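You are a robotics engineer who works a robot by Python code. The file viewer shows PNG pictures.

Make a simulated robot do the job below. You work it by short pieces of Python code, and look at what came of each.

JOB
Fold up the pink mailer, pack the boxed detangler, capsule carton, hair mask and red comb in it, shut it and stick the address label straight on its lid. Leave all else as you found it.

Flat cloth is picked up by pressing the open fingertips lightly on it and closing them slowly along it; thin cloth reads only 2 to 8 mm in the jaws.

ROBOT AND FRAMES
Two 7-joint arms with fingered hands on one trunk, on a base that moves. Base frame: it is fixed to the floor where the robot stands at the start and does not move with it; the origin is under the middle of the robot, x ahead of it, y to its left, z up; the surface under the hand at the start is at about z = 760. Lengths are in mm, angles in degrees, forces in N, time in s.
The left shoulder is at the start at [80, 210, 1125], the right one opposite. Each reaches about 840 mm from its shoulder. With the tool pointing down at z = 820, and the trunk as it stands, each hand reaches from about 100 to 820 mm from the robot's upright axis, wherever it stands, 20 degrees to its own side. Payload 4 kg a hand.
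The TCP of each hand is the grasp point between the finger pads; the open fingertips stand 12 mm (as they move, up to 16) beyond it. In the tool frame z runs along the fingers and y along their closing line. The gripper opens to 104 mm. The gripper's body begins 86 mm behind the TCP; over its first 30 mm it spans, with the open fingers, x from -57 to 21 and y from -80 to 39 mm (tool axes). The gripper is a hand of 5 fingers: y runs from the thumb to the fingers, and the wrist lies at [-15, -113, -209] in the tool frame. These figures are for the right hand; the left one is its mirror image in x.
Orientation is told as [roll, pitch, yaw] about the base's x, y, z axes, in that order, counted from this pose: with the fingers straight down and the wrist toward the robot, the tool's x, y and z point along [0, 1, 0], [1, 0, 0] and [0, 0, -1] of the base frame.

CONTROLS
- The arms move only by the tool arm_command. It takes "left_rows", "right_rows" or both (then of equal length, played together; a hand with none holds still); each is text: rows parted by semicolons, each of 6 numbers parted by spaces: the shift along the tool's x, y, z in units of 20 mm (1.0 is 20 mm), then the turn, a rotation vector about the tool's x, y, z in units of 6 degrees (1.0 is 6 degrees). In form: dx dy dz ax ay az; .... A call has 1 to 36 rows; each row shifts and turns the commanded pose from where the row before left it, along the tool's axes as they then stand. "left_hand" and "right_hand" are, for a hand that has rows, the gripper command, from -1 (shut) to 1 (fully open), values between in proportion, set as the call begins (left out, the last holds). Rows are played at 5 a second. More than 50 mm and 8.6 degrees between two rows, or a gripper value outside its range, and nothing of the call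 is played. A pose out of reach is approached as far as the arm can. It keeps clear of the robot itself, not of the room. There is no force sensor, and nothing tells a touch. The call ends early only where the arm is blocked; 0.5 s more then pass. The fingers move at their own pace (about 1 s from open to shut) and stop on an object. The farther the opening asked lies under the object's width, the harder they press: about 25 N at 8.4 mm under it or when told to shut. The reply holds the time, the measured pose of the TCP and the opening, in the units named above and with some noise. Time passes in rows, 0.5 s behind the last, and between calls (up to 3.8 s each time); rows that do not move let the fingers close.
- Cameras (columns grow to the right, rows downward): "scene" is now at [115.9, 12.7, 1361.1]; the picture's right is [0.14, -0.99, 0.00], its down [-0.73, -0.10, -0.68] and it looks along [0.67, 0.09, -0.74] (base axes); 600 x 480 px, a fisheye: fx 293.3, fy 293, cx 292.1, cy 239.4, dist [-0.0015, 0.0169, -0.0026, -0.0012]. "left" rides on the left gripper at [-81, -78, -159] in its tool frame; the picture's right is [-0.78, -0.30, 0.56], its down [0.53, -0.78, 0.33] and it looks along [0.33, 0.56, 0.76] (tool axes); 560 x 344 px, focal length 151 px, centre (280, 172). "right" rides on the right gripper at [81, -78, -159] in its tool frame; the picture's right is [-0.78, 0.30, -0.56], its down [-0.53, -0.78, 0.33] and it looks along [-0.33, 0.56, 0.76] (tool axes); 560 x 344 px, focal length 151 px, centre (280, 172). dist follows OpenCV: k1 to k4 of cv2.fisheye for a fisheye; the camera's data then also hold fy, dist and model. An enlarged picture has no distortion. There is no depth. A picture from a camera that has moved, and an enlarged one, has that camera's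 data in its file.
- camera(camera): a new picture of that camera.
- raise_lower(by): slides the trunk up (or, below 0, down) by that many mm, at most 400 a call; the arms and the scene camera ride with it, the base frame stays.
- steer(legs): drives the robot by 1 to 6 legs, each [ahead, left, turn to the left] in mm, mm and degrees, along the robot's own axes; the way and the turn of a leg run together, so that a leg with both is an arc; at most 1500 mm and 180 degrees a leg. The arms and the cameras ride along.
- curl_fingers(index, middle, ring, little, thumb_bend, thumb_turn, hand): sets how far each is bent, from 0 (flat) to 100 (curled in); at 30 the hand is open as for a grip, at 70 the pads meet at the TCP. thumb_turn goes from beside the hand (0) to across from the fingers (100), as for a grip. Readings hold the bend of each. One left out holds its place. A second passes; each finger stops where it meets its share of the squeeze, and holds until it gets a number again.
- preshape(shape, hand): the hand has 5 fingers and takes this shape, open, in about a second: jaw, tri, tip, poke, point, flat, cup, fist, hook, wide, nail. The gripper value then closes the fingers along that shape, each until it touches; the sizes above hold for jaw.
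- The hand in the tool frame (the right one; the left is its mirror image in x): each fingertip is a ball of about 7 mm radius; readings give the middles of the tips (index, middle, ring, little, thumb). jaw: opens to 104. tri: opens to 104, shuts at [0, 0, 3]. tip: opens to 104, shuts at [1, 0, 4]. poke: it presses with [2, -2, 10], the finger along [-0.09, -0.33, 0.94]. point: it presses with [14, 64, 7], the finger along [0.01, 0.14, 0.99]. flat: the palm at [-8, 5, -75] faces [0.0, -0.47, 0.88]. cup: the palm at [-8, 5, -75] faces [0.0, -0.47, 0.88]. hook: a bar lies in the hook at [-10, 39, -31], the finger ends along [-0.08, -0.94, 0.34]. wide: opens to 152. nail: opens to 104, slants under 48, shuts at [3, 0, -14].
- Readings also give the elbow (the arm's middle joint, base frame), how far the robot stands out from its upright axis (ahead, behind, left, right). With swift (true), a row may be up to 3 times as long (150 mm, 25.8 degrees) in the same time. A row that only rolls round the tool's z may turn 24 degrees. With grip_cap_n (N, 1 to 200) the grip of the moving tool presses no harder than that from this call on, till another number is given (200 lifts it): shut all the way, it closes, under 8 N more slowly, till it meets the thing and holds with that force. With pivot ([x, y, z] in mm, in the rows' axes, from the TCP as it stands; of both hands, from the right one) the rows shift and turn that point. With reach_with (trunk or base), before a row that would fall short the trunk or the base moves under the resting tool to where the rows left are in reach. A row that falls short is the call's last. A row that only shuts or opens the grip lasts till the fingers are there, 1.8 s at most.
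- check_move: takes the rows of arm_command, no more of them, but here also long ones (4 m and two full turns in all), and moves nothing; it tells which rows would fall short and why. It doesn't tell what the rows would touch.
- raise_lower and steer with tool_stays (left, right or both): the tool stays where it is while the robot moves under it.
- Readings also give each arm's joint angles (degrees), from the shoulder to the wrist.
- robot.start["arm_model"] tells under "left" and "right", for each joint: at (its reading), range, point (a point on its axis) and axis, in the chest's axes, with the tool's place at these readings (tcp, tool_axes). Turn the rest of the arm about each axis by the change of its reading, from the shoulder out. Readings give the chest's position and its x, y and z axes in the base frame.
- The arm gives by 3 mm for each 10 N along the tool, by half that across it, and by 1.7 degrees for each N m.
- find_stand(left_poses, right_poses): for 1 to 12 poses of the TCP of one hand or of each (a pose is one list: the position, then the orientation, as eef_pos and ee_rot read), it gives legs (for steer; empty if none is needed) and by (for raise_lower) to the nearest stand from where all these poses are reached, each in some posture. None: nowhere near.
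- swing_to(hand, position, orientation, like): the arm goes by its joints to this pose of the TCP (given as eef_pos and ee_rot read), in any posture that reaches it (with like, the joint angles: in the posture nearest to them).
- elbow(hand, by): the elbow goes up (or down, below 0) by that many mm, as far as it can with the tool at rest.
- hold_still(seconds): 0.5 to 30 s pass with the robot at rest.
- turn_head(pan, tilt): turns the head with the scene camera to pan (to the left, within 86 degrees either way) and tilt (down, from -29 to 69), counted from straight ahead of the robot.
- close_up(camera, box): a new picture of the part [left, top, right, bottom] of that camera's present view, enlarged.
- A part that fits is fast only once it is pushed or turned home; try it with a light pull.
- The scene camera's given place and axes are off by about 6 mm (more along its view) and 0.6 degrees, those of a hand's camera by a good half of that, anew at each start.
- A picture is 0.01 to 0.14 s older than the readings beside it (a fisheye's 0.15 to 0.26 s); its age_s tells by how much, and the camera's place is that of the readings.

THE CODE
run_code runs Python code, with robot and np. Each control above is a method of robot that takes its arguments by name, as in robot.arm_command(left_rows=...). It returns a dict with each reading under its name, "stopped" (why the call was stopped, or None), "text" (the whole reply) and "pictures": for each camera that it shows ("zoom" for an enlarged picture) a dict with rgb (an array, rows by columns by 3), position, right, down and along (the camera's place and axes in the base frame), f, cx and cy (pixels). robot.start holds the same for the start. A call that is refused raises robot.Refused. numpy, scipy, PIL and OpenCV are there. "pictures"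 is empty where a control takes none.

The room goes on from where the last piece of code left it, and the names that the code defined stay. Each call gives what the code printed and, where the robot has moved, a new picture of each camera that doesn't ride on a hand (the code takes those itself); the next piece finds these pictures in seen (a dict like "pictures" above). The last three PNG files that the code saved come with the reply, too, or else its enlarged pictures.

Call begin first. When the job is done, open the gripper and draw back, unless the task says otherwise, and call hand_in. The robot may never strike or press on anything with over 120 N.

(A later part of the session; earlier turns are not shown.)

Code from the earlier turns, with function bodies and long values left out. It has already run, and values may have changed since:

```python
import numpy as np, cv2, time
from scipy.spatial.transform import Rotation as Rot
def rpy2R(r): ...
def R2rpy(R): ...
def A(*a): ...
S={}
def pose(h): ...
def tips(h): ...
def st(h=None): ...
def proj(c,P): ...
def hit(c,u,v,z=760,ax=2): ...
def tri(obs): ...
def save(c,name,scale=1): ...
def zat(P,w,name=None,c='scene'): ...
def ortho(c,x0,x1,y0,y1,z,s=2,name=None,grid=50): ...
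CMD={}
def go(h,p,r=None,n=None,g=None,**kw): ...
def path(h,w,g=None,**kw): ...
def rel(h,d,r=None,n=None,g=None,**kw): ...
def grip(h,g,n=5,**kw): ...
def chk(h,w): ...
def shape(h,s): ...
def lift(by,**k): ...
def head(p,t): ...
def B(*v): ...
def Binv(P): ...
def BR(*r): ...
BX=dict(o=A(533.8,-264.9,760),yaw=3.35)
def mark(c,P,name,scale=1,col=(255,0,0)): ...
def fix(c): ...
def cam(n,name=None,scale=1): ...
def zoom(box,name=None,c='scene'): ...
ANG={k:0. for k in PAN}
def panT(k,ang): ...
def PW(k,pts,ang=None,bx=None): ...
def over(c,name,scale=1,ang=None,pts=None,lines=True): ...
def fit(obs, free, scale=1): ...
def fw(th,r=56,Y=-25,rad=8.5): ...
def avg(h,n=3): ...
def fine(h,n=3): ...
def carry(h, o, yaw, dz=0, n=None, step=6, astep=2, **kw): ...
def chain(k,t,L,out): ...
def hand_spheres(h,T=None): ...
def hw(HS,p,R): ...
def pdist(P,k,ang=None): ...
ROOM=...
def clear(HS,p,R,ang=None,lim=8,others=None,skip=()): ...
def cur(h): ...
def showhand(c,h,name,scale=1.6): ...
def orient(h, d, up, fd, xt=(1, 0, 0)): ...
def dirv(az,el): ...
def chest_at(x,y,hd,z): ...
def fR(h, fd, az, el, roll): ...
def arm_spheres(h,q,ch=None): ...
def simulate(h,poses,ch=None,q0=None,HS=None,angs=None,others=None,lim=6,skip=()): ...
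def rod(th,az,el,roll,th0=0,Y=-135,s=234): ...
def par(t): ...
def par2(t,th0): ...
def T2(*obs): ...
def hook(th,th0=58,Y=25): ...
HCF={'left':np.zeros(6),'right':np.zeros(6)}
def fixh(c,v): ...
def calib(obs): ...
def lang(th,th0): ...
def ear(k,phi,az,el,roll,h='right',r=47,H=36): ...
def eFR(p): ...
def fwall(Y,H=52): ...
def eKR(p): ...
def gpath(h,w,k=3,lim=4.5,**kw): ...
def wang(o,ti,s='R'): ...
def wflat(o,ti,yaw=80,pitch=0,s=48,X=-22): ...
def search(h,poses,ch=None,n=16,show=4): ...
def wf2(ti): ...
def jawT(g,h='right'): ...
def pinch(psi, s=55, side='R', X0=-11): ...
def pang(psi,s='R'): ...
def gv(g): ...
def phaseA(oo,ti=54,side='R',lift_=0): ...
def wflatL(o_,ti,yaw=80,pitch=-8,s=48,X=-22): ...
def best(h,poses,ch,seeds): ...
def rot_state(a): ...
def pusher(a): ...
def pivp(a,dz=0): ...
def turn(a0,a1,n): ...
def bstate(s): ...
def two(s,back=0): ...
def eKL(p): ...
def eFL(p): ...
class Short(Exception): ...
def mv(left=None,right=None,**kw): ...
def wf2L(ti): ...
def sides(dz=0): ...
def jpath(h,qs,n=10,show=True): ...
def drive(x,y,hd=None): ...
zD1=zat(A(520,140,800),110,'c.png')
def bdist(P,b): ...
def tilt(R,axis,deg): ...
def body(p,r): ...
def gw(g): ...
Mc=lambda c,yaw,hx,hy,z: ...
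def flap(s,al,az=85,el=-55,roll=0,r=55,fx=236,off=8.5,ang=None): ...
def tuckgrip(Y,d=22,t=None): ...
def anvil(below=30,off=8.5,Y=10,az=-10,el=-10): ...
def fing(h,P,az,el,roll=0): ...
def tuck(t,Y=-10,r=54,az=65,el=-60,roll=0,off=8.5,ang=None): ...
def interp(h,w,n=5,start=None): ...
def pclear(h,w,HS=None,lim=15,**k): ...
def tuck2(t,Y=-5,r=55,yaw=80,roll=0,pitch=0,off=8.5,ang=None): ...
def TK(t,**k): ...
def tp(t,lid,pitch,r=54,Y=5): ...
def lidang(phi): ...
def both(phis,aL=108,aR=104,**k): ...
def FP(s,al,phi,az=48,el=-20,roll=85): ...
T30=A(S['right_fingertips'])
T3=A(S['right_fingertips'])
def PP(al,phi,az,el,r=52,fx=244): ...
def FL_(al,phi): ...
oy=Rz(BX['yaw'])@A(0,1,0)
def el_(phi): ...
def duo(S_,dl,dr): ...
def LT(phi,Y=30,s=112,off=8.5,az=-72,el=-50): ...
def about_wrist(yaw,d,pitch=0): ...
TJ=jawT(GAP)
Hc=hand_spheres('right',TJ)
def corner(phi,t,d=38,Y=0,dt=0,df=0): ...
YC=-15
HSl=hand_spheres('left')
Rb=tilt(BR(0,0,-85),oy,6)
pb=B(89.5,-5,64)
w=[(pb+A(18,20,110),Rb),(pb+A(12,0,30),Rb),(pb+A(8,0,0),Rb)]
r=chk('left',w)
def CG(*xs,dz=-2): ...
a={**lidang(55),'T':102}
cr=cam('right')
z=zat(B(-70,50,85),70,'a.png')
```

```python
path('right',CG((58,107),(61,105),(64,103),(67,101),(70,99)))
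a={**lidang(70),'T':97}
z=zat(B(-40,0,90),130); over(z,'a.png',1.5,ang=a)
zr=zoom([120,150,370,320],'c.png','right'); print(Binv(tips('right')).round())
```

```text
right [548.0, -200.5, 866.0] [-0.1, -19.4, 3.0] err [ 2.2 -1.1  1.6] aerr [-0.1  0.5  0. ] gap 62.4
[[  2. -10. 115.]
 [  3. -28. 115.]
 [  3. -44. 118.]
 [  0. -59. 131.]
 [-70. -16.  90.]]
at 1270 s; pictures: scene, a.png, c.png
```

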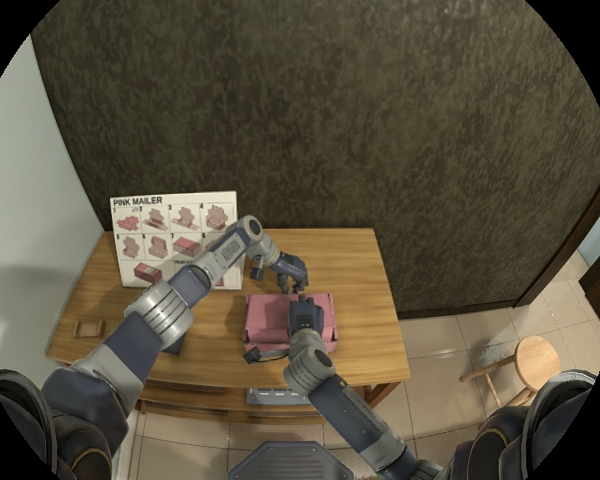

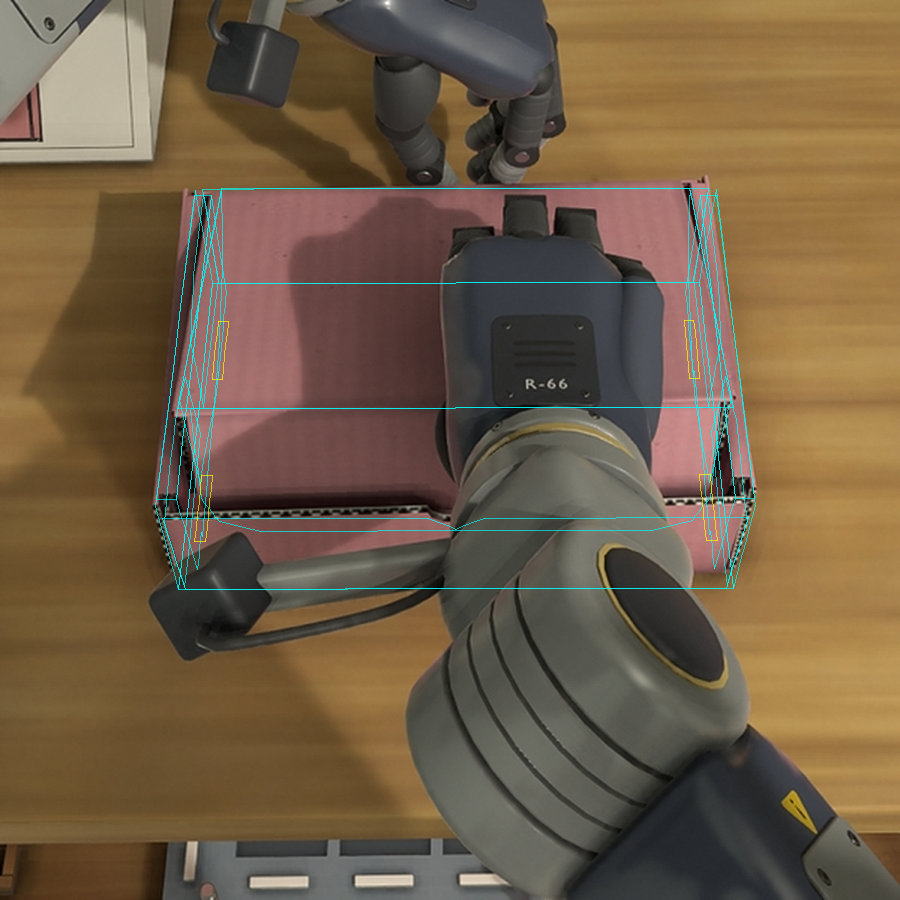

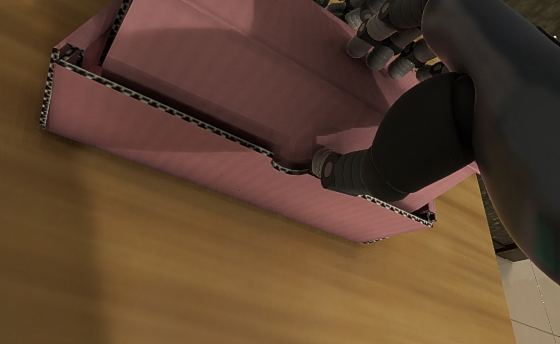

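```python
def LP(phi,s,pitch=8,Y=None,dz=0):
    P=PW('lid',[(149+s,10 if Y is None else Y,-8.5)],lidang(phi))[0];R=BR(0,pitch,0)
    return P-R@TJ[0]+A(0,0,dz-1.5),R
w=[(*LP(70,82,-12,Y=-9),2),(*LP(70,88,-3,Y=-7),3),(*LP(71,94,6,Y=-5),3),(*LP(74,102,8,Y=0),3),(*LP(78,108,8,Y=5),3),(*LP(82,112,8),3)]
for (p,R,_),ph in zip(w,(70,70,71,74,78,82)): print(clear(Hc,p,R,{**lidang(ph),'T':92},6))
chk('right',[x[:2] for x in w]); path('right',w)
z=zat(B(-20,0,80),130); over(z,'a.png',1.5,lines=False)
zr=zoom([120,150,400,340],'c.png','right'); print(Binv(tips('right')).round())
```

```text
['lid-midT -1', 'lid-idxT -1', 'lid-ringT 3', 'T-thumbT 1']
['lid-midT -1', 'lid-idxT -1', 'lid-ringT 3']
['lid-midT -1', 'lid-idxT -1', 'lid-ringT 3']
['lid-midT -2', 'lid-idxT -1', 'lid-ringT 3']
['lid-midT -2', 'lid-idxT -1', 'lid-ringT 2']
['lid-midT -2', 'lid-idxT -1', 'lid-ringT 2']
every row is in reach
right fingertips at the last pose, as now bent (base frame): [[548.0, -176.0, 863.0], [550.0, -193.0, 863.0], [551.0, -209.0, 866.0], [555.0, -224.0, 879.0], [473.0, -184.0, 875.0]]
right [511.4, -181.5, 873.4] [0.0, 7.9, 2.4] err [1.2 0.7 1.9] aerr [ 0.  -0.1 -0.6] gap 62.0
[[ -33.   10.  105.]
 [ -33.   -6.  104.]
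 [ -32.  -24.  107.]
 [ -28.  -39.  119.]
 [-110.    5.  115.]]
at 1274 s; pictures: scene, a.png, c.png
```

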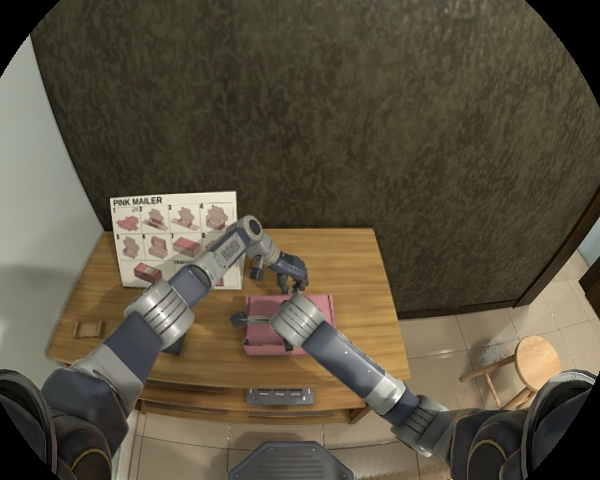

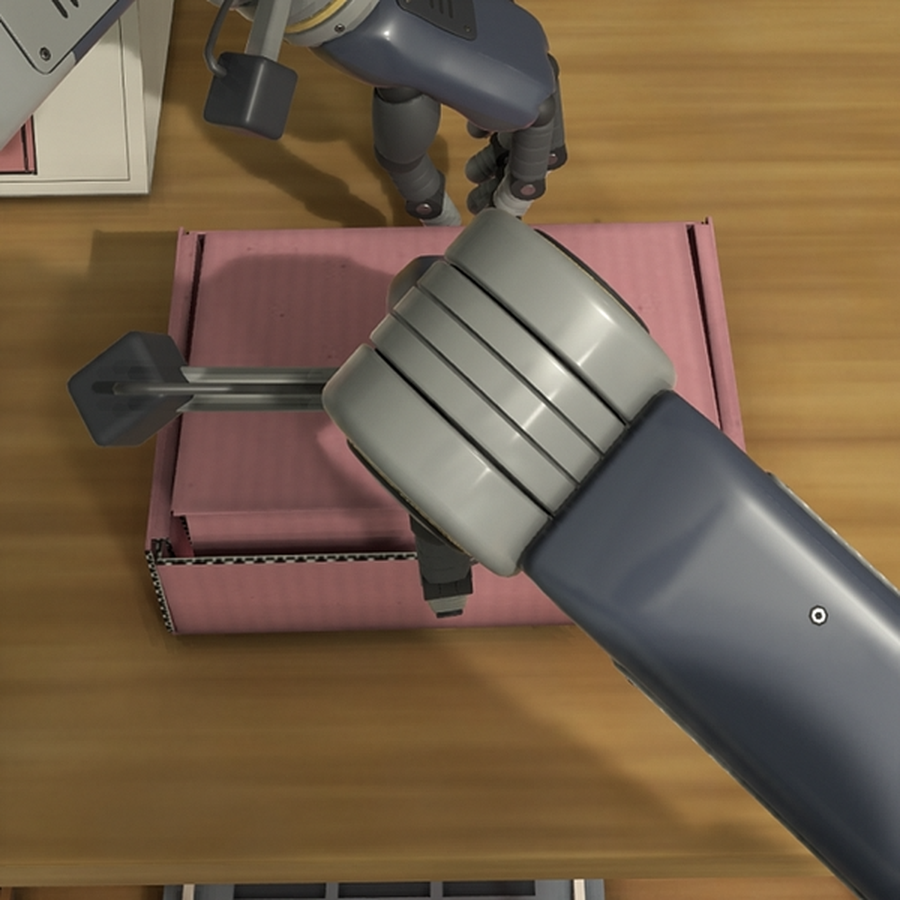

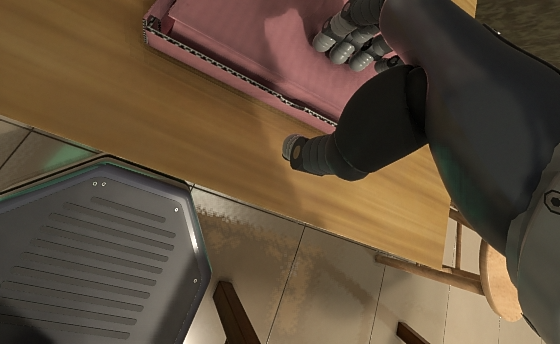

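```python
w=[(pb+A(10,0,20),Rb),(pb+A(10,30,120),Rb),(A(560,10,930),rpy2R((0,-25,-70)))]
pclear('left',w,others=cur('right'),lim=10); r=chk('left',w)
path('left',w,step=20)
for i in range(8):
    rel('right',(0,0,-3),n=1,quiet=True); p,R=pose('right')
    print(i,(p-CMD['right'][0]).round(1),np.degrees(Rot.from_matrix(R@CMD['right'][1].T).as_rotvec()).round(1),Binv(tips('right'))[:3,2].round(1),S['right_finger_gap'])
    if Binv(tips('right'))[1,2]<85 or (p-CMD['right'][0])[2]>6.5: break
z=zat(B(-20,0,80),130); over(z,'a.png',1.5,lines=False)
cl=fixh(cam('left'),HCF['left']); over(cl,'b.png',2,lines=False)
```

```text
left 0 [ 673. -183.  828.] ['K-idxT 3', 'K-thumb1 7', 'lid-idx1 3', 'lid-thumb1 7']
  left 1 [ 675. -183.  832.] ['K-idxT 5', 'K-thumb2 9', 'lid-idx2 5', 'lid-thumb2 9']
  left 2 [ 677. -183.  836.] ['K-idxT 7', 'lid-idx2 7']
  left 3 [ 679. -183.  840.] ['K-idxT 8', 'lid-idxT 9']
every row is in reach
left fingertips at the last pose, as now bent (base frame): [[556.0, -1.0, 930.0], [572.0, 5.0, 930.0], [587.0, 12.0, 933.0], [601.0, 21.0, 945.0], [556.0, 17.0, 923.0]]
left [557.2, 10.1, 928.6] [0.1, -25.1, -69.9] err [-2.8  0.1 -1.4] aerr [-0.1 -0.1  0.1] gap 2.1
0 [ 2.3 -0.1  1.6] [-0.   0.  -0.5] [101.3 101.  103.8] 61.1
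1 [-0.1 -0.5  2.2] [ 0.  -0.1 -0.6] [ 99.   98.9 101.4] 61.1
2 [ 1.9 -0.3 -0.3] [-0.   0.1 -0.5] [93.4 93.2 95.8] 61.2
3 [0.7 0.8 1.5] [-0.1 -0.  -0.5] [92.2 91.7 94.7] 62.2
4 [-0.1  0.9  0.6] [ 0.1  0.  -0.6] [88.3 87.6 90.7] 61.5
5 [ 0.9 -0.1  0.2] [ 0.1  0.  -0.6] [84.9 83.3 87.3] 61.2
at 1283 s; pictures: scene, a.png, b.png
```

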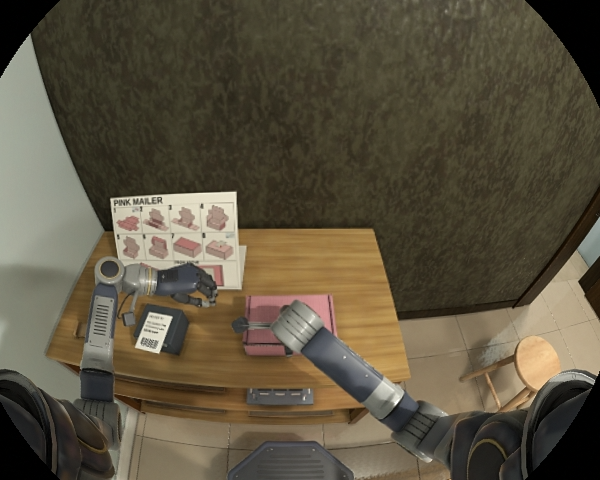

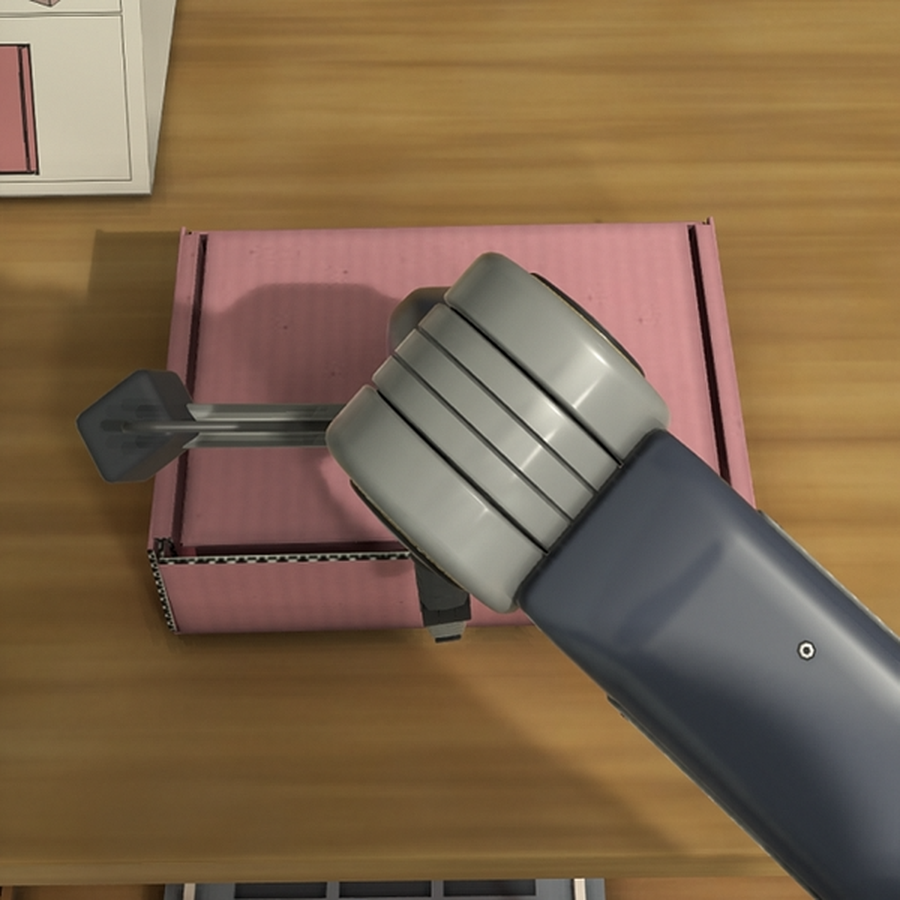

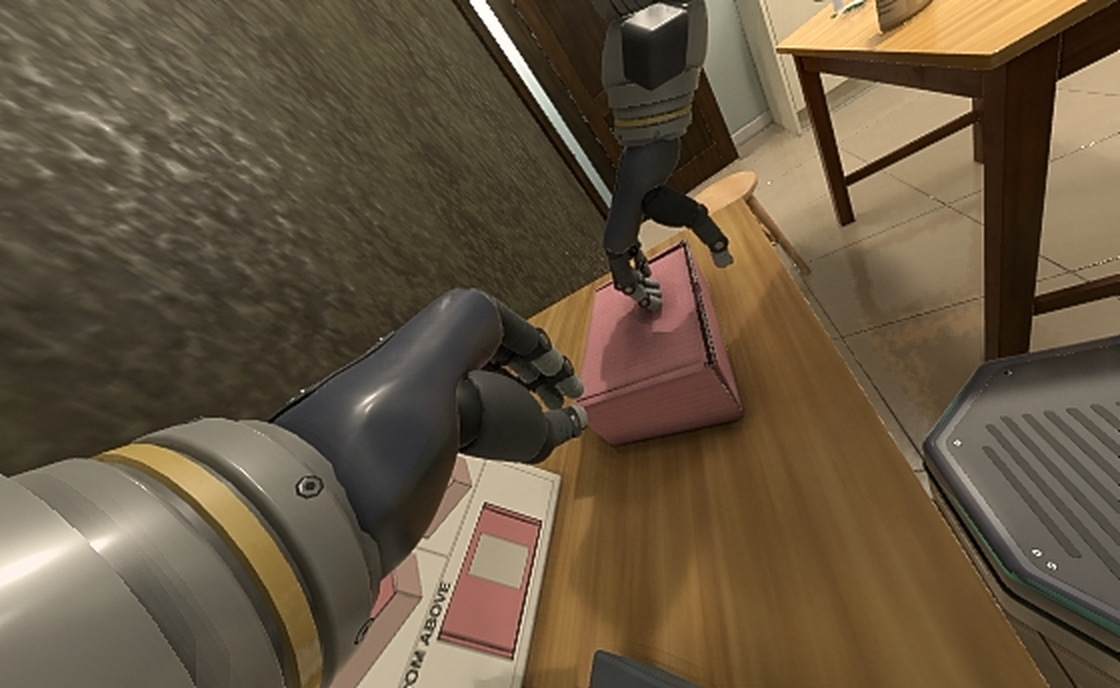

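```python
for i in range(3):
    rel('right',(0,0,-2),n=1,quiet=True); p,R=avg('right',2)
    print(i,(p-CMD['right'][0]).round(1),np.degrees(Rot.from_matrix(R@CMD['right'][1].T).as_rotvec()).round(1),Binv(tips('right'))[:3,2].round(1),S['right_finger_gap'])
    if (p-CMD['right'][0])[2]>3.5: break
zl0=fixh(zoom([280,110,390,230],'a.png','left'),HCF['left'])
rel('right',(0,0,25),step=4); rel('right',(0,0,50),step=20)
path('right',[(A(470,-420,980),(0,-15,20))],step=25)
zl=fixh(zoom([280,110,390,230],'b.png','left'),HCF['left'])
z=zat(B(0,0,70),130); over(z,'c.png',1.7,lines=False)
```

```text
0 [0.6 0.7 3.5] [ 0.1 -0.4 -0.5] [86.3 85.5 88.9] 61.3
right [511.2, -182.4, 875.9] [0.0, 8.0, 2.6] err [ 1.  -0.2 -0.6] aerr [-0.   0.  -0.4] gap 61.9
right [515.2, -182.7, 926.1] [-0.1, 8.1, 2.3] err [ 5.  -0.5 -0.4] aerr [-0.1  0.1 -0.6] gap 61.9
right [472.0, -418.2, 980.7] [0.2, -14.8, 19.8] err [2.  1.8 0.7] aerr [ 0.1  0.3 -0.1] gap 61.9
at 1291 s; pictures: scene, a.png, b.png, c.png
```

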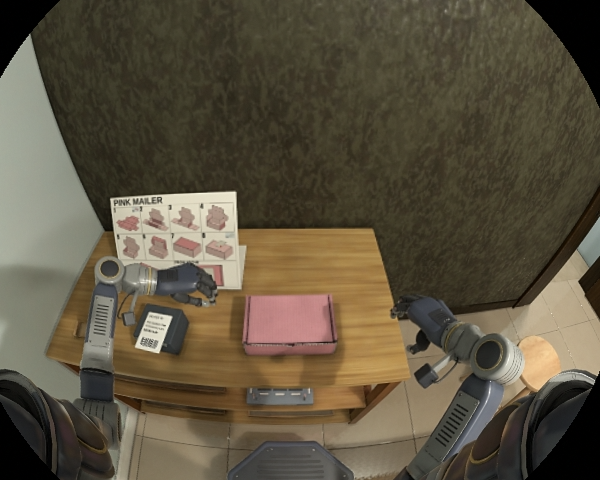

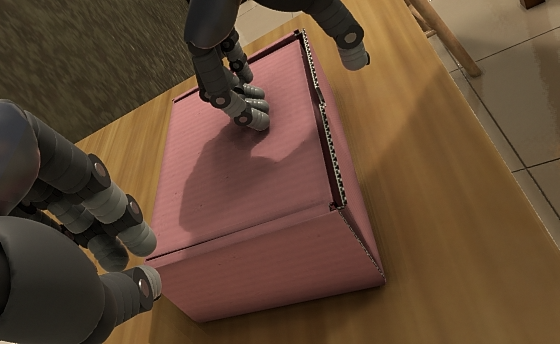

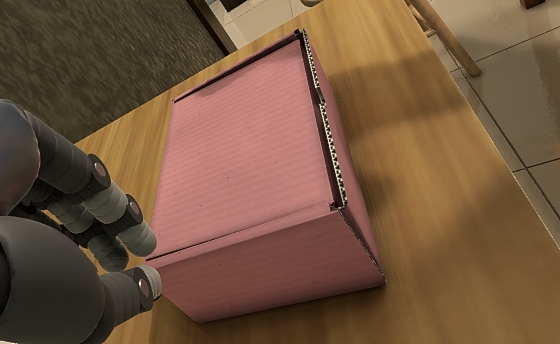

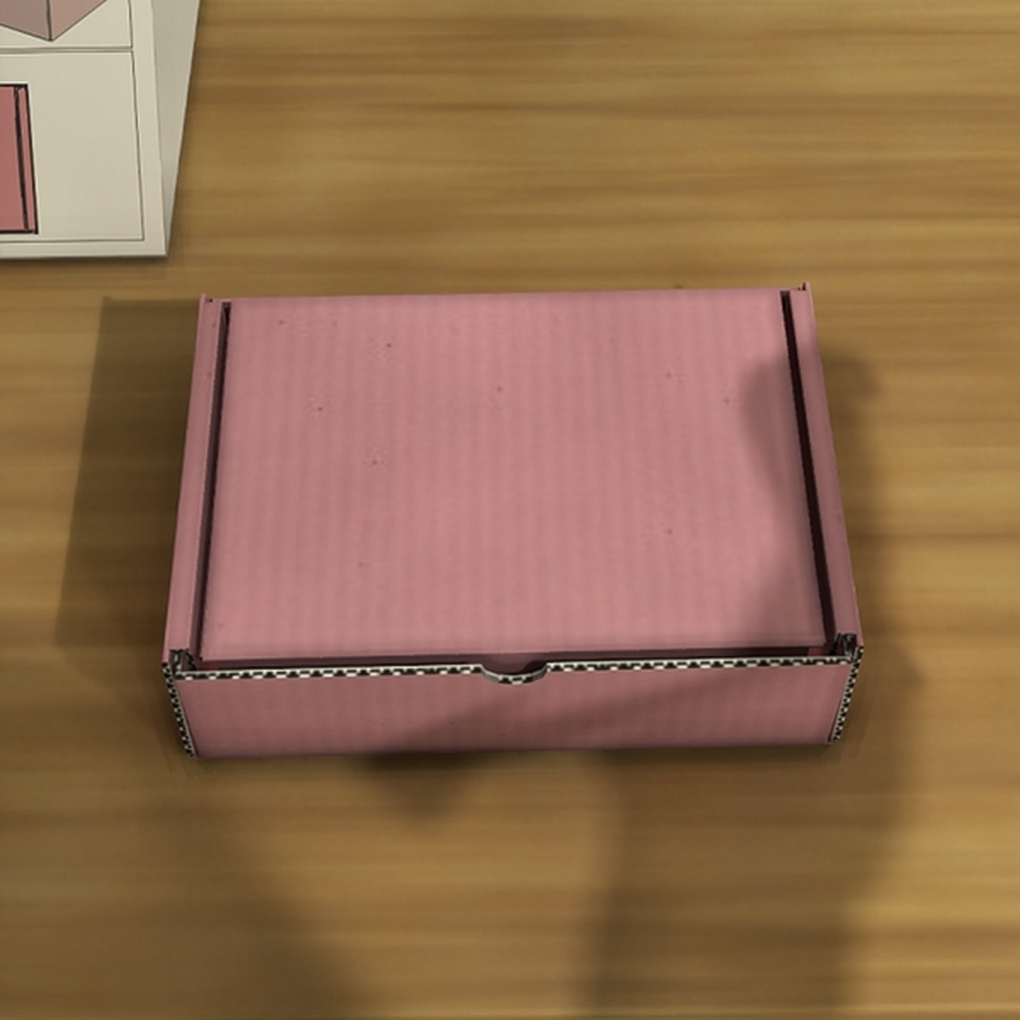

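```python
ANG.update({'K':89,'lid':91,'T':86,'wL':88,'wR':88})
obs=[(z,'F',(-150,113.5),(174,676)),(z,'base',(-73,113.5),(196,757)),(z,'F',(-150,-113.5),(853,661)),(z,'base',(-73,-113.5),(830,743)),(z,'lid',(288,105),(201,659)),(z,'lid',(288,-105),(829,645)),(z,'K',(149,113.5),(209,301)),(z,'K',(149,-113.5),(803,291))]
fit(obs,['x','y','yaw','K','lid','F'],1.7)
w=[(A(470,-40,960),(0,-15,-50))]; chk('left',w); path('left',w,step=25)
head(35,45)
zc=zat(A(735,90,830),90,'a.png')
zd=zat(A(510,178,830),90,'b.png')
```

```text
{'x': 582.2, 'y': -179.8, 'yaw': 4.1, 'K': 92.2, 'lid': 89.4, 'F': 86.7} res [0.2 1.9 0.1 1.2 1.1 2.1 1.6 1.1]
every row is in reach
left fingertips at the last pose, as now bent (base frame): [[471.0, -51.0, 958.0], [484.0, -40.0, 958.0], [495.0, -29.0, 962.0], [507.0, -18.0, 974.0], [464.0, -34.0, 955.0]]
left [468.5, -39.9, 958.2] [0.2, -15.1, -50.0] err [-1.5  0.1 -1.8] aerr [ 0.  -0.2  0.1] gap 2.1
at 1294 s; pictures: scene, a.png, b.png
```

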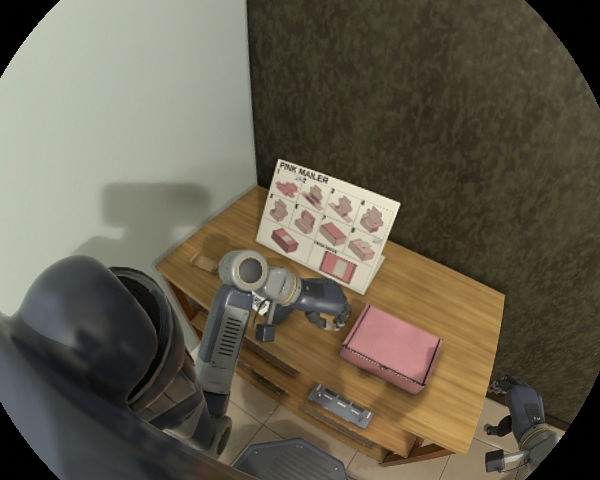

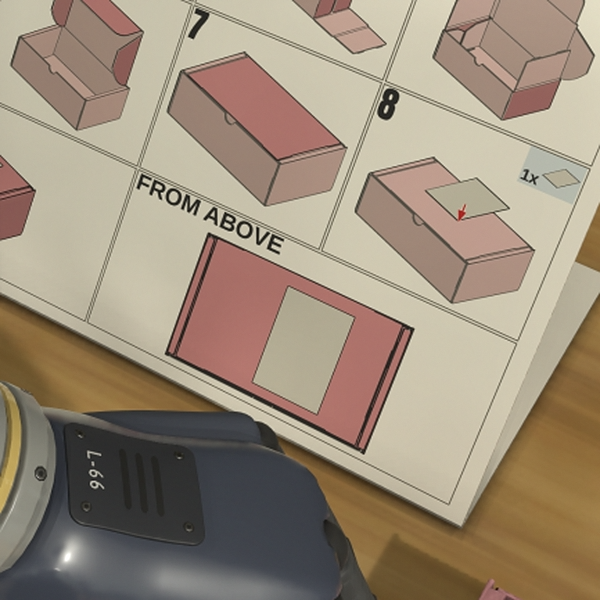

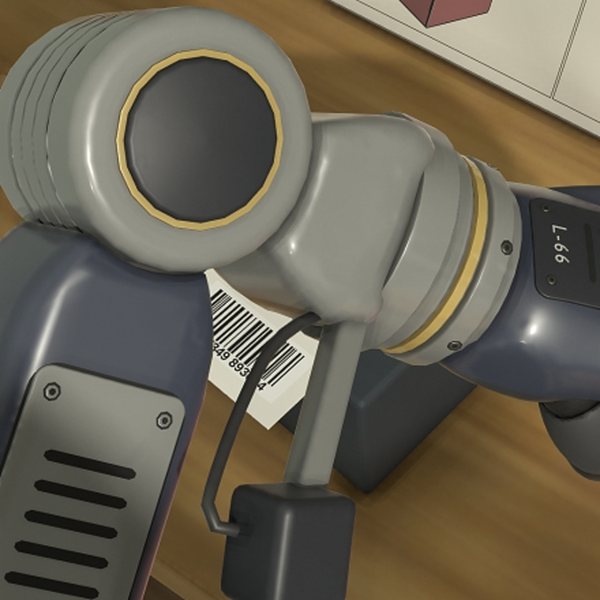

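```python
H=cv2.getPerspectiveTransform(np.float32([(208,233),(414,328),(364,452),(165,353)]),np.float32([(73,118),(73,-118),(-73,-118),(-73,118)]))
Lc=cv2.perspectiveTransform(np.float32([[(288,286),(354,317),(317,415),(251,382)]]),H)[0];print(Lc.round(1),Lc.mean(0))
w=[(A(420,120,960),(0,-25,-30)),(A(400,300,930),(0,-35,-25))]; pclear('left',w,lim=30); r=chk('left',w)
if 'every row' in r['text']: path('left',w,step=25)
st('left')
zd=zat(A(510,178,830),80,'b.png'); cl=fixh(cam('left','a.png',2),HCF['left'])
```

```text
[[ 56.9  17.5]
 [ 56.6 -57.9]
 [-59.2 -59.2]
 [-58.8  18.3]] [ -1.1309347 -20.346127 ]
every row is in reach
left fingertips at the last pose, as now bent (base frame): [[405.0, 291.0, 932.0], [412.0, 306.0, 932.0], [417.0, 322.0, 935.0], [419.0, 338.0, 946.0], [394.0, 303.0, 922.0]]
left [395.8, 301.2, 928.6] [0.2, -34.9, -25.1] err [-4.2  1.2 -1.4] aerr [0.2 0.  0. ] gap 2.1
left [395.8, 301.2, 928.6] [0.2, -34.9, -25.1] gap 2.1 q [94.0, 25.2, -22.0, 72.3, 82.0, -102.1, -87.9] elb [134.4, 114.7, 989.0]
t 1297.2 stopped None base [82.5, -206.9, 3.0] chest [86.0, -205.8, 1265.7]
at 1297 s; pictures: scene, b.png, a.png
```

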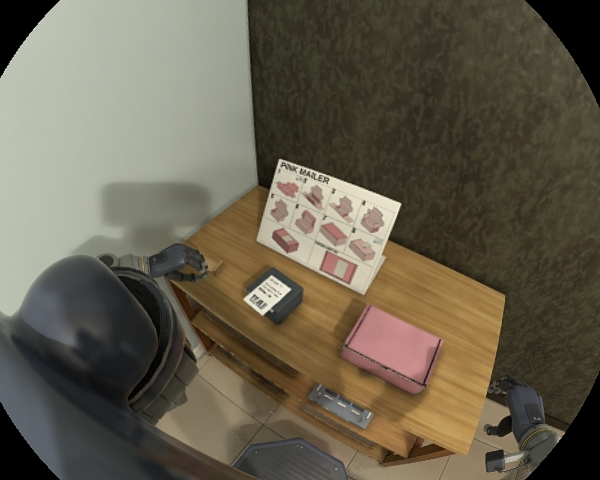

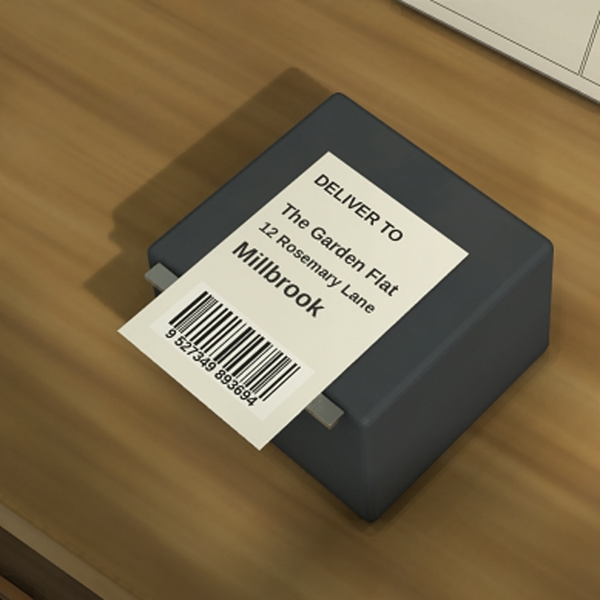

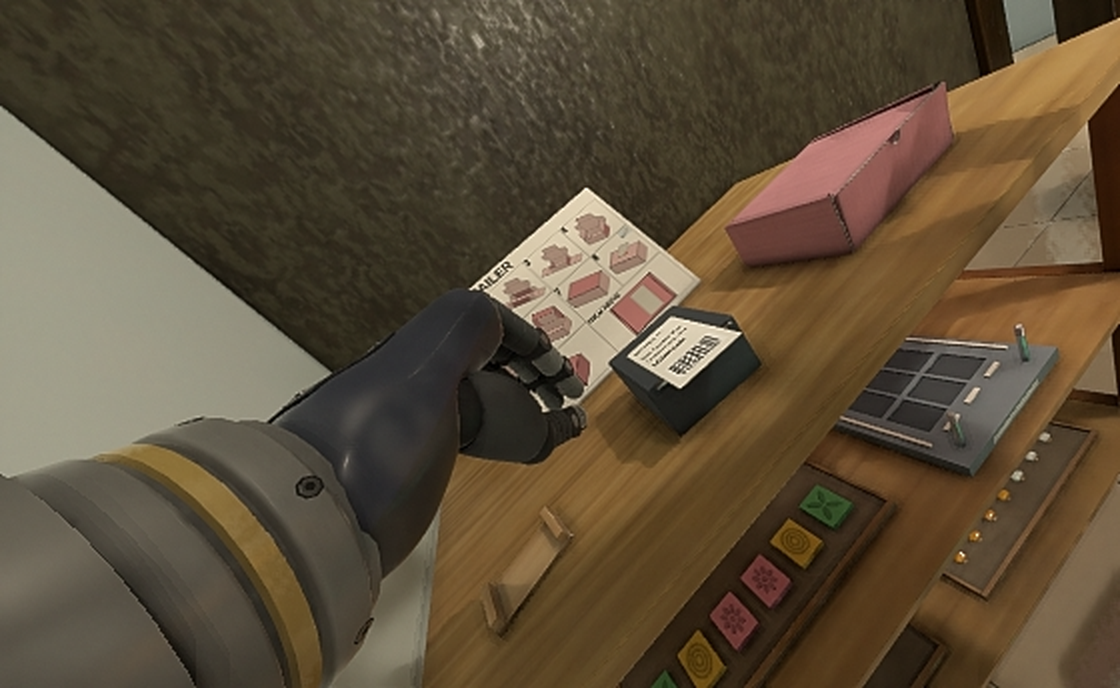

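```python
for a,b in [((329,151),(181,107)),((469,254),(312,175)),((259,450),(226,357)),((117,329),(86,273)),((330,428),(266,331)),((144,275),(87,226))]:
    print(tri([(zd,*a),(zD1,*b)]))
print([hit(zd,*uv,840).round(1)[:2] for uv in [(329,151),(469,254),(259,450),(117,329)]])
ROOM['bar']=(A(476,180,836),A(4,48,2),-3.2)
Tl30=T30*A(-1,1,1);Hl30=hand_spheres('left',Tl30);Hl3=hand_spheres('left',T3*A(-1,1,1))
for yaw in (-3.3,-20):
  Rl=rpy2R((0,-84,yaw));pl=A(458,181,840)-Rl@A(0,0,3)
  for b in [(-40,-20,0,1130),(-60,0,0,1080),(-20,-80,0,1130)]:
    print(yaw,b); simulate('left',[(pl-Rl[:,2]*50,Rl),(pl,Rl)],chest_at(*b),q0=A(10,5,-10,90,30,30,-30),HS=Hl30,lim=20,skip=('label',))
```

```text
(array([564. , 213.1, 835.5]), array([0.1, 0.1]))
(array([558.9, 136.7, 836.3]), array([0.3, 0.3]))
(array([444.7, 143.6, 836.8]), array([0.2, 0.2]))
(array([449. , 219.4, 838.1]), array([0., 0.]))
(array([468.5, 130.9, 832.8]), array([0.2, 0.2]))
(array([473.5, 229.7, 835.9]), array([0.2, 0.2]))
[array([561.2, 210.6]), array([556.5, 135. ]), array([443.2, 142.2]), array([448.2, 218.4])]
-3.3 (-40, -20, 0, 1130)
0 e0 mg43 [-12, -23, 11, 88, 2, 56, 3] elb [-95. 214. 861.] wr [187. 212. 755.] [] []
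1 e0 mg53 [-13, -13, 13, 81, -1, 53, 5] elb [-50. 205. 843.] wr [236. 209. 749.] ['disp-thumbT 16', 'bar-thumbT 15', 'bar-idxT 19', 'bar-midT 19'] []
-3.3 (-60, 0, 0, 1080)
0 e0 mg44 [-12, -22, 8, 97, 3, 45, -1] elb [-109.  232.  808.] wr [187. 212. 755.] [] []
1 e0 mg54 [-12, -12, 9, 90, 1, 43, 1] elb [-61. 223. 791.] wr [236. 209. 749.] ['disp-thumbT 16', 'bar-thumbT 15', 'bar-idxT 19', 'bar-midT 19'] []
-3.3 (-20, -80, 0, 1130)
0 e0 mg39 [-20, -27, 26, 87, 0, 59, 13] elb [-88. 172. 871.] wr [187. 212. 755.] [] []
1 e0 mg49 [-23, -17, 31, 81, -5, 56, 15] elb [-43. 161. 849.] wr [236. 209. 749.] ['disp-thumbT 16', 'bar-thumbT 15', 'bar-idxT 19', 'bar-midT 19'] []
-20 (-40, -20, 0, 1130)
0 e0 mg45 [-32, -21, 38, 83, -15, 62, 32] elb [-73. 242. 856.] wr [207. 288. 755.] [] []
1 e0 mg55 [-34, -11, 43, 77, -23, 60, 34] elb [-29. 218. 839.] wr [254. 271. 749.] ['disp-thumbT 16', 'bar-thumbT 15', 'bar-midT 18'] []
-20 (-60, 0, 0, 1080)
0 e0 mg47 [-27, -19, 34, 93, -20, 51, 36] elb [-88. 250. 802.] wr [207. 288. 755.] [] []
1 e0 mg57 [-28, -9, 36, 86, -27, 50, 38] elb [-42. 228. 786.] wr [254. 271. 749.] ['disp-thumbT 16', 'bar-thumbT 15', 'bar-midT 18'] []
-20 (-20, -80, 0, 1130)
0 e0 mg35 [-49, -31, 51, 80, -1, 66, 30] elb [-63. 246. 881.] wr [207. 288. 755.] [] []
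1 e0 mg41 [-60, -25, 61, 75, -4, 63, 29] elb [-23. 236. 862.] wr [254. 271. 749.] ['disp-thumbT 16', 'bar-thumbT 15', 'bar-midT 18'] []
at 1297 s; pictures: none, as the robot has not moved
```

```python
w=[(A(540,20,1020),(0,-50,-10))]; pclear('left',w,lim=30); r=chk('left',w); path('left',w,step=25)
drive(-50,-30,0); lift(-120)
shape('left','tri'); grip('left',gv(34),n=4)
Rl=rpy2R((0,-86,-3.2));pl=A(457,181.2,837.5)-Rl@A(0,0,3)
w=[(A(390,181,875),rpy2R((0,-70,-3.2))),(pl-Rl[:,2]*55,Rl)]
pclear('left',w,lim=30); r=chk('left',w+[(pl,Rl)])
if 'every row' in r['text']: path('left',w,step=20); fine('left'); st('left')
head(20,52)
cl=fixh(cam('left','a.png',2),HCF['left']); zl=fixh(zoom([220,100,380,250],'b.png','left'),HCF['left'])
zd=zat(A(470,180,835),100,'c.png')
```

```text
every row is in reach
left fingertips at the last pose, as now bent (base frame): [[546.0, 13.0, 1024.0], [549.0, 30.0, 1024.0], [549.0, 46.0, 1027.0], [544.0, 63.0, 1036.0], [535.0, 21.0, 1011.0]]
left [537.8, 20.6, 1020.4] [0.7, -49.8, -10.2] err [-2.2  0.6  0.4] aerr [0.5 0.1 0.3] gap 2.1
left [409.3, 192.6, 1021.9] [0.4, -49.9, -10.3] gap 2.1 q [78.7, -29.1, -39.7, 121.2, 63.6, -58.9, -79.4] elb [-13.5, 26.4, 1009.5]
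right [341.4, -246.4, 978.8] [0.2, -14.7, 19.5] gap 61.9 q [48.3, -11.4, -15.8, 133.6, 34.5, -85.5, -41.4] elb [-14.8, -186.2, 975.7]
t 1302.3 stopped None base [-45.5, -30.9, 2.7] chest [-42.4, -34.0, 1266.4]
left [417.6, 175.8, 1022.1] [0.1, -50.0, -12.8] gap 2.1 q [78.8, -29.1, -39.7, 121.2, 63.6, -58.9, -79.4] elb [-11.8, 24.5, 1008.4]
right [328.0, -260.7, 981.0] [0.1, -14.7, 16.8] gap 61.9 q [48.3, -11.5, -15.8, 133.7, 34.5, -85.5, -41.4] elb [-24.9, -185.0, 976.2]
t 1303.2 stopped None base [-44.8, -29.1, -0.2] chest [-45.2, -29.6, 1266.5]
left [416.7, 175.4, 902.6] [0.2, -50.0, -12.8] gap 2.1 q [78.7, -28.9, -39.6, 121.1, 63.8, -58.8, -79.4] elb [-10.6, 28.8, 893.2]
right [327.1, -261.9, 861.5] [0.1, -14.7, 16.8] gap 61.9 q [48.6, -11.6, -16.0, 133.7, 34.5, -85.5, -41.6] elb [-22.8, -183.8, 857.0]
t 1305.3 stopped None base [-44.8, -29.1, -0.2] chest [-45.5, -28.9, 1145.8]
left [417.8, 176.2, 902.4] [0.3, -50.0, -12.7] err [ 1.1  0.8 -0.2] aerr [ 0.1 -0.   0.2] gap 34.3
every row is in reach
left fingertips at the last pose, as now bent (base frame): [[459.0, 173.0, 861.0], [459.0, 191.0, 861.0], [400.0, 210.0, 834.0], [394.0, 221.0, 833.0], [456.0, 182.0, 812.0]]
left [400.1, 186.7, 840.5] [-0.1, -86.1, -2.8] err [ 0.9  2.3 -1. ] aerr [-0.  -0.1  0.3] gap 34.3
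left [399.8, 182.6, 843.3] [-1.7, -86.5, -1.9] err [ 0.6 -1.8  1.8] aerr [-0.1 -0.5 -0.4] gap 34.3
left [399.8, 182.6, 843.3] [-1.7, -86.5, -1.9] gap 34.3 q [88.0, -30.3, -32.8, 80.4, 119.7, -83.0, -139.3] elb [14.9, 17.9, 893.7]
t 1312.9 stopped None base [-44.8, -29.1, -0.2] chest [-45.4, -29.0, 1145.8]
at 1314 s; pictures: scene, a.png, b.png, c.png
```

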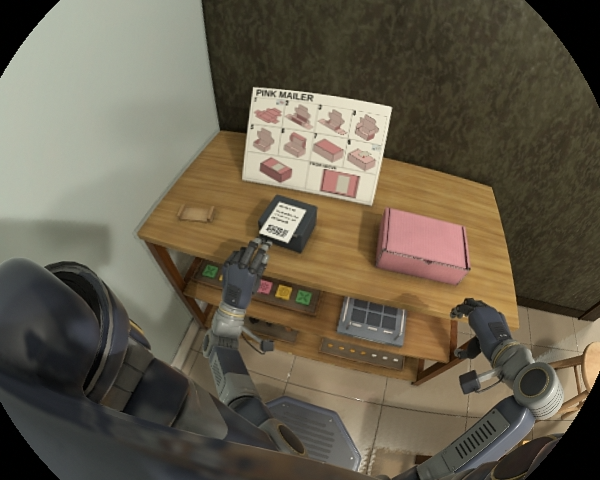

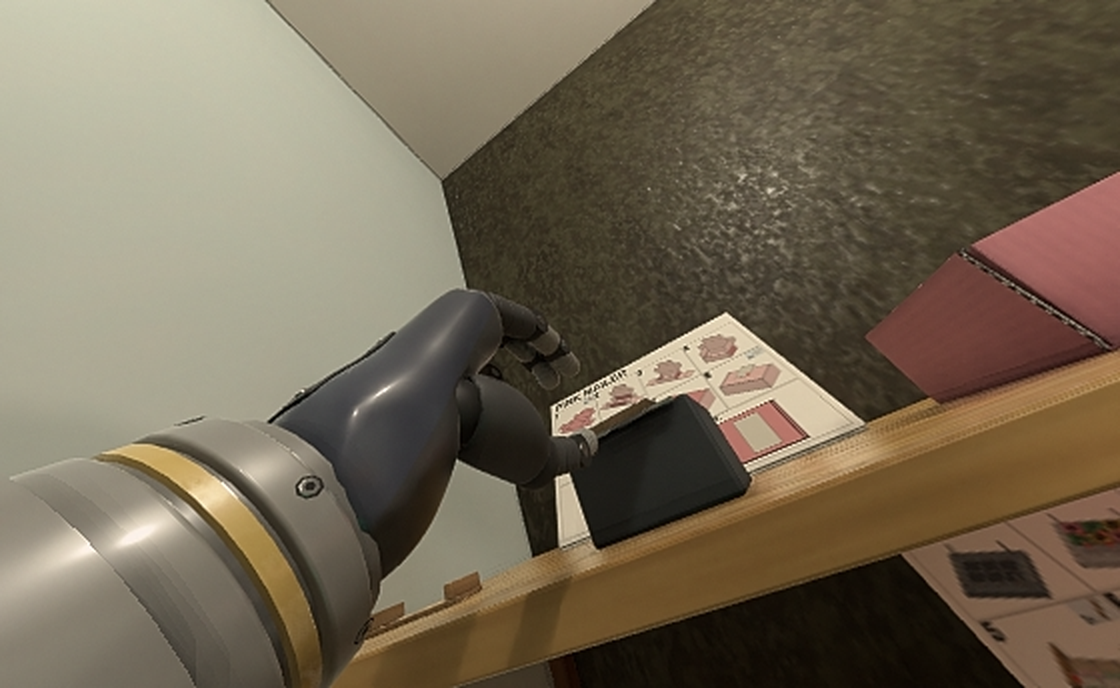

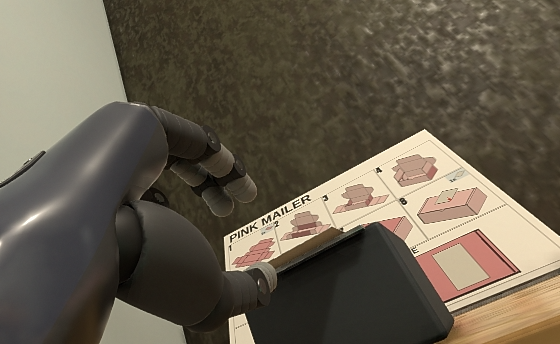

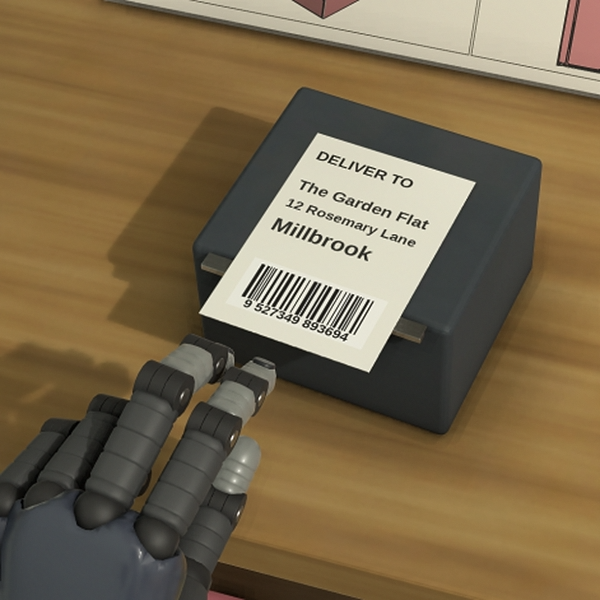

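```python
import inspect
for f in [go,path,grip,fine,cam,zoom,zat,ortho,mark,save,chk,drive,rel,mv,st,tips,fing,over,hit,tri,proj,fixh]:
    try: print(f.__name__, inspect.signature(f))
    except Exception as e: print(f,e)
print(pl,R2rpy(Rl))
st()
print(tips('left'))
c=cam('left'); save(c['rgb'],'l.png') if False else None
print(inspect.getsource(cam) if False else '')
```

```text
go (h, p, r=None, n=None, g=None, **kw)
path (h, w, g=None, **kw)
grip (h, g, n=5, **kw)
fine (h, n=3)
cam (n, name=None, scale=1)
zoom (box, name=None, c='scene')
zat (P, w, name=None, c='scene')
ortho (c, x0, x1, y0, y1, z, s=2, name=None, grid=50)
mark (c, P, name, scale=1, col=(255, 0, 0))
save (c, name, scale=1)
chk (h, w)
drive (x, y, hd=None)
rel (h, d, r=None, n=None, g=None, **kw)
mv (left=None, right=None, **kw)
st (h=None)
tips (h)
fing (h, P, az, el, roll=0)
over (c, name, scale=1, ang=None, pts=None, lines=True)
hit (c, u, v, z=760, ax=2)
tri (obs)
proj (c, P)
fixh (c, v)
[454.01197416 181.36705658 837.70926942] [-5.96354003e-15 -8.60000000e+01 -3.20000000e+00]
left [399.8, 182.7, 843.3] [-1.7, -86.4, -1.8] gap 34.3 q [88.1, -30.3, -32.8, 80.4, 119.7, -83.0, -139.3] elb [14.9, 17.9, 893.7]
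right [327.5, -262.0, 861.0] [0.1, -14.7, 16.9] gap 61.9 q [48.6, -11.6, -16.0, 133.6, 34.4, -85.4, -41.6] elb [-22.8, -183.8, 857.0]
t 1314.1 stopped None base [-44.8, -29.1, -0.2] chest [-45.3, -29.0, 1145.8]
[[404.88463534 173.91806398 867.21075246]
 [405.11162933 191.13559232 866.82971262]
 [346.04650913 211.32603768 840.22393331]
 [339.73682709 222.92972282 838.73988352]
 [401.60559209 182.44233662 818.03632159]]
at 1314 s; pictures: none, as the robot has not moved
```

```python
cl=cam('left','l.png',2)
cs=cam('scene','s.png',2)
z=zat(np.array([460,181,837.]),200,'z.png')
```

```text
at 1314 s; pictures: l.png, s.png, z.png
```

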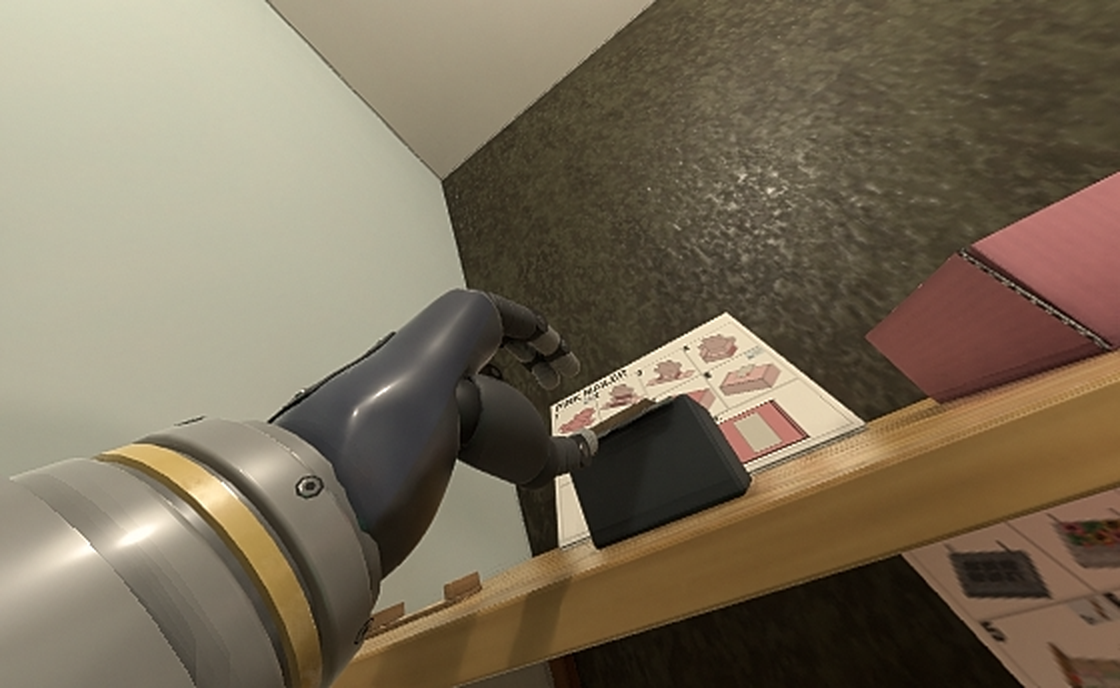

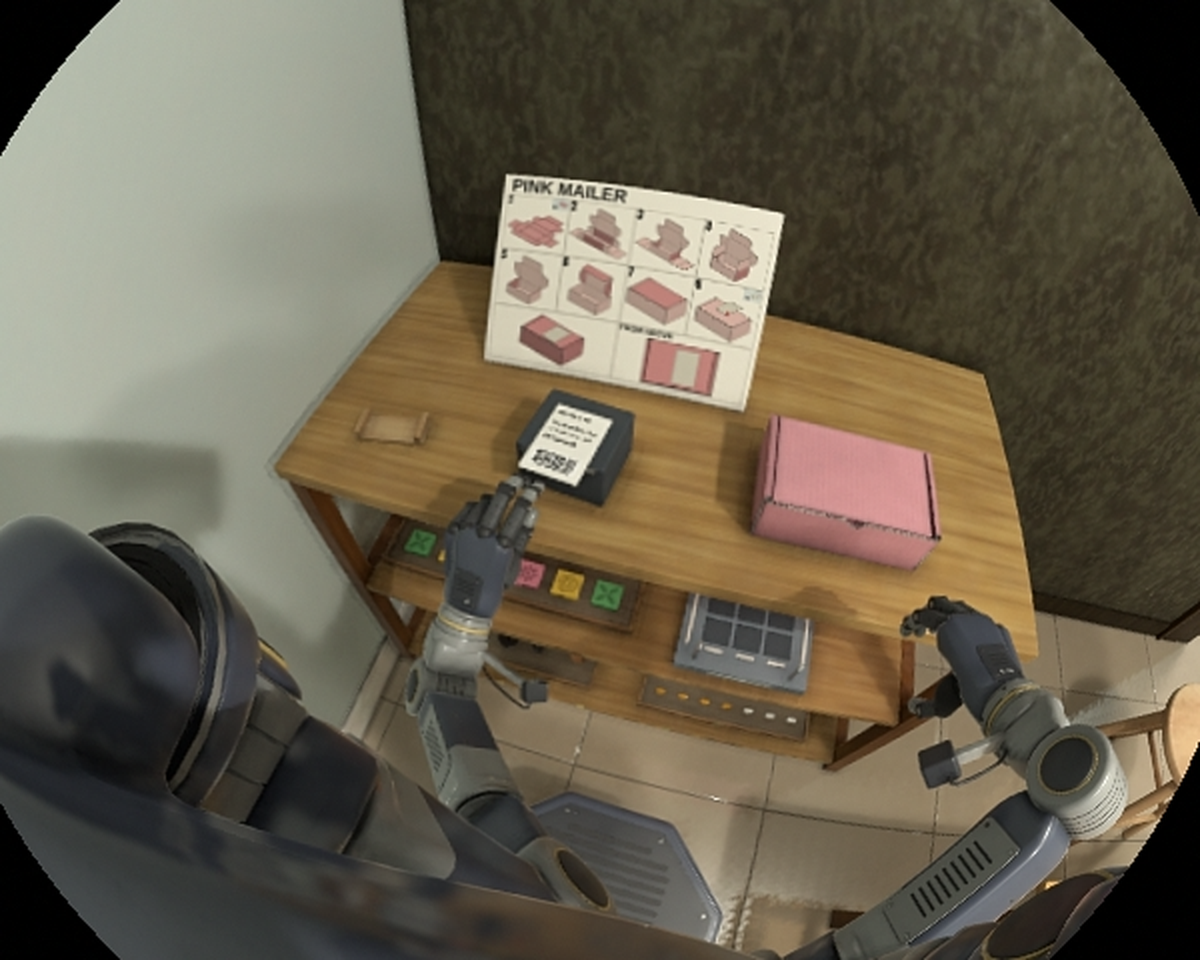

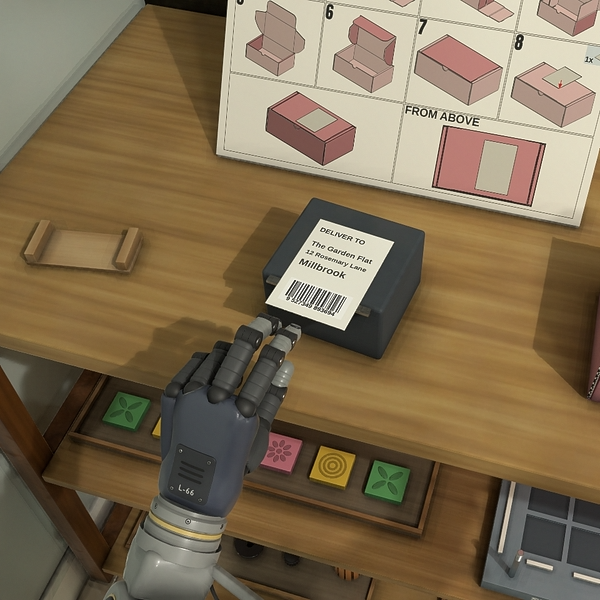

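```python
z=zoom([255,170,365,250],'z.png','left')
zc=fixh(z,HCF['left'])
P=np.array([[445,143.6,837],[449,219.4,837],[564,213,837],[559,137,837]],float)
mark(zc,np.vstack([P,tips('left')[[0,1,4]]]),'zm.png')
```

```text
at 1314 s; pictures: z.png, zm.png
```

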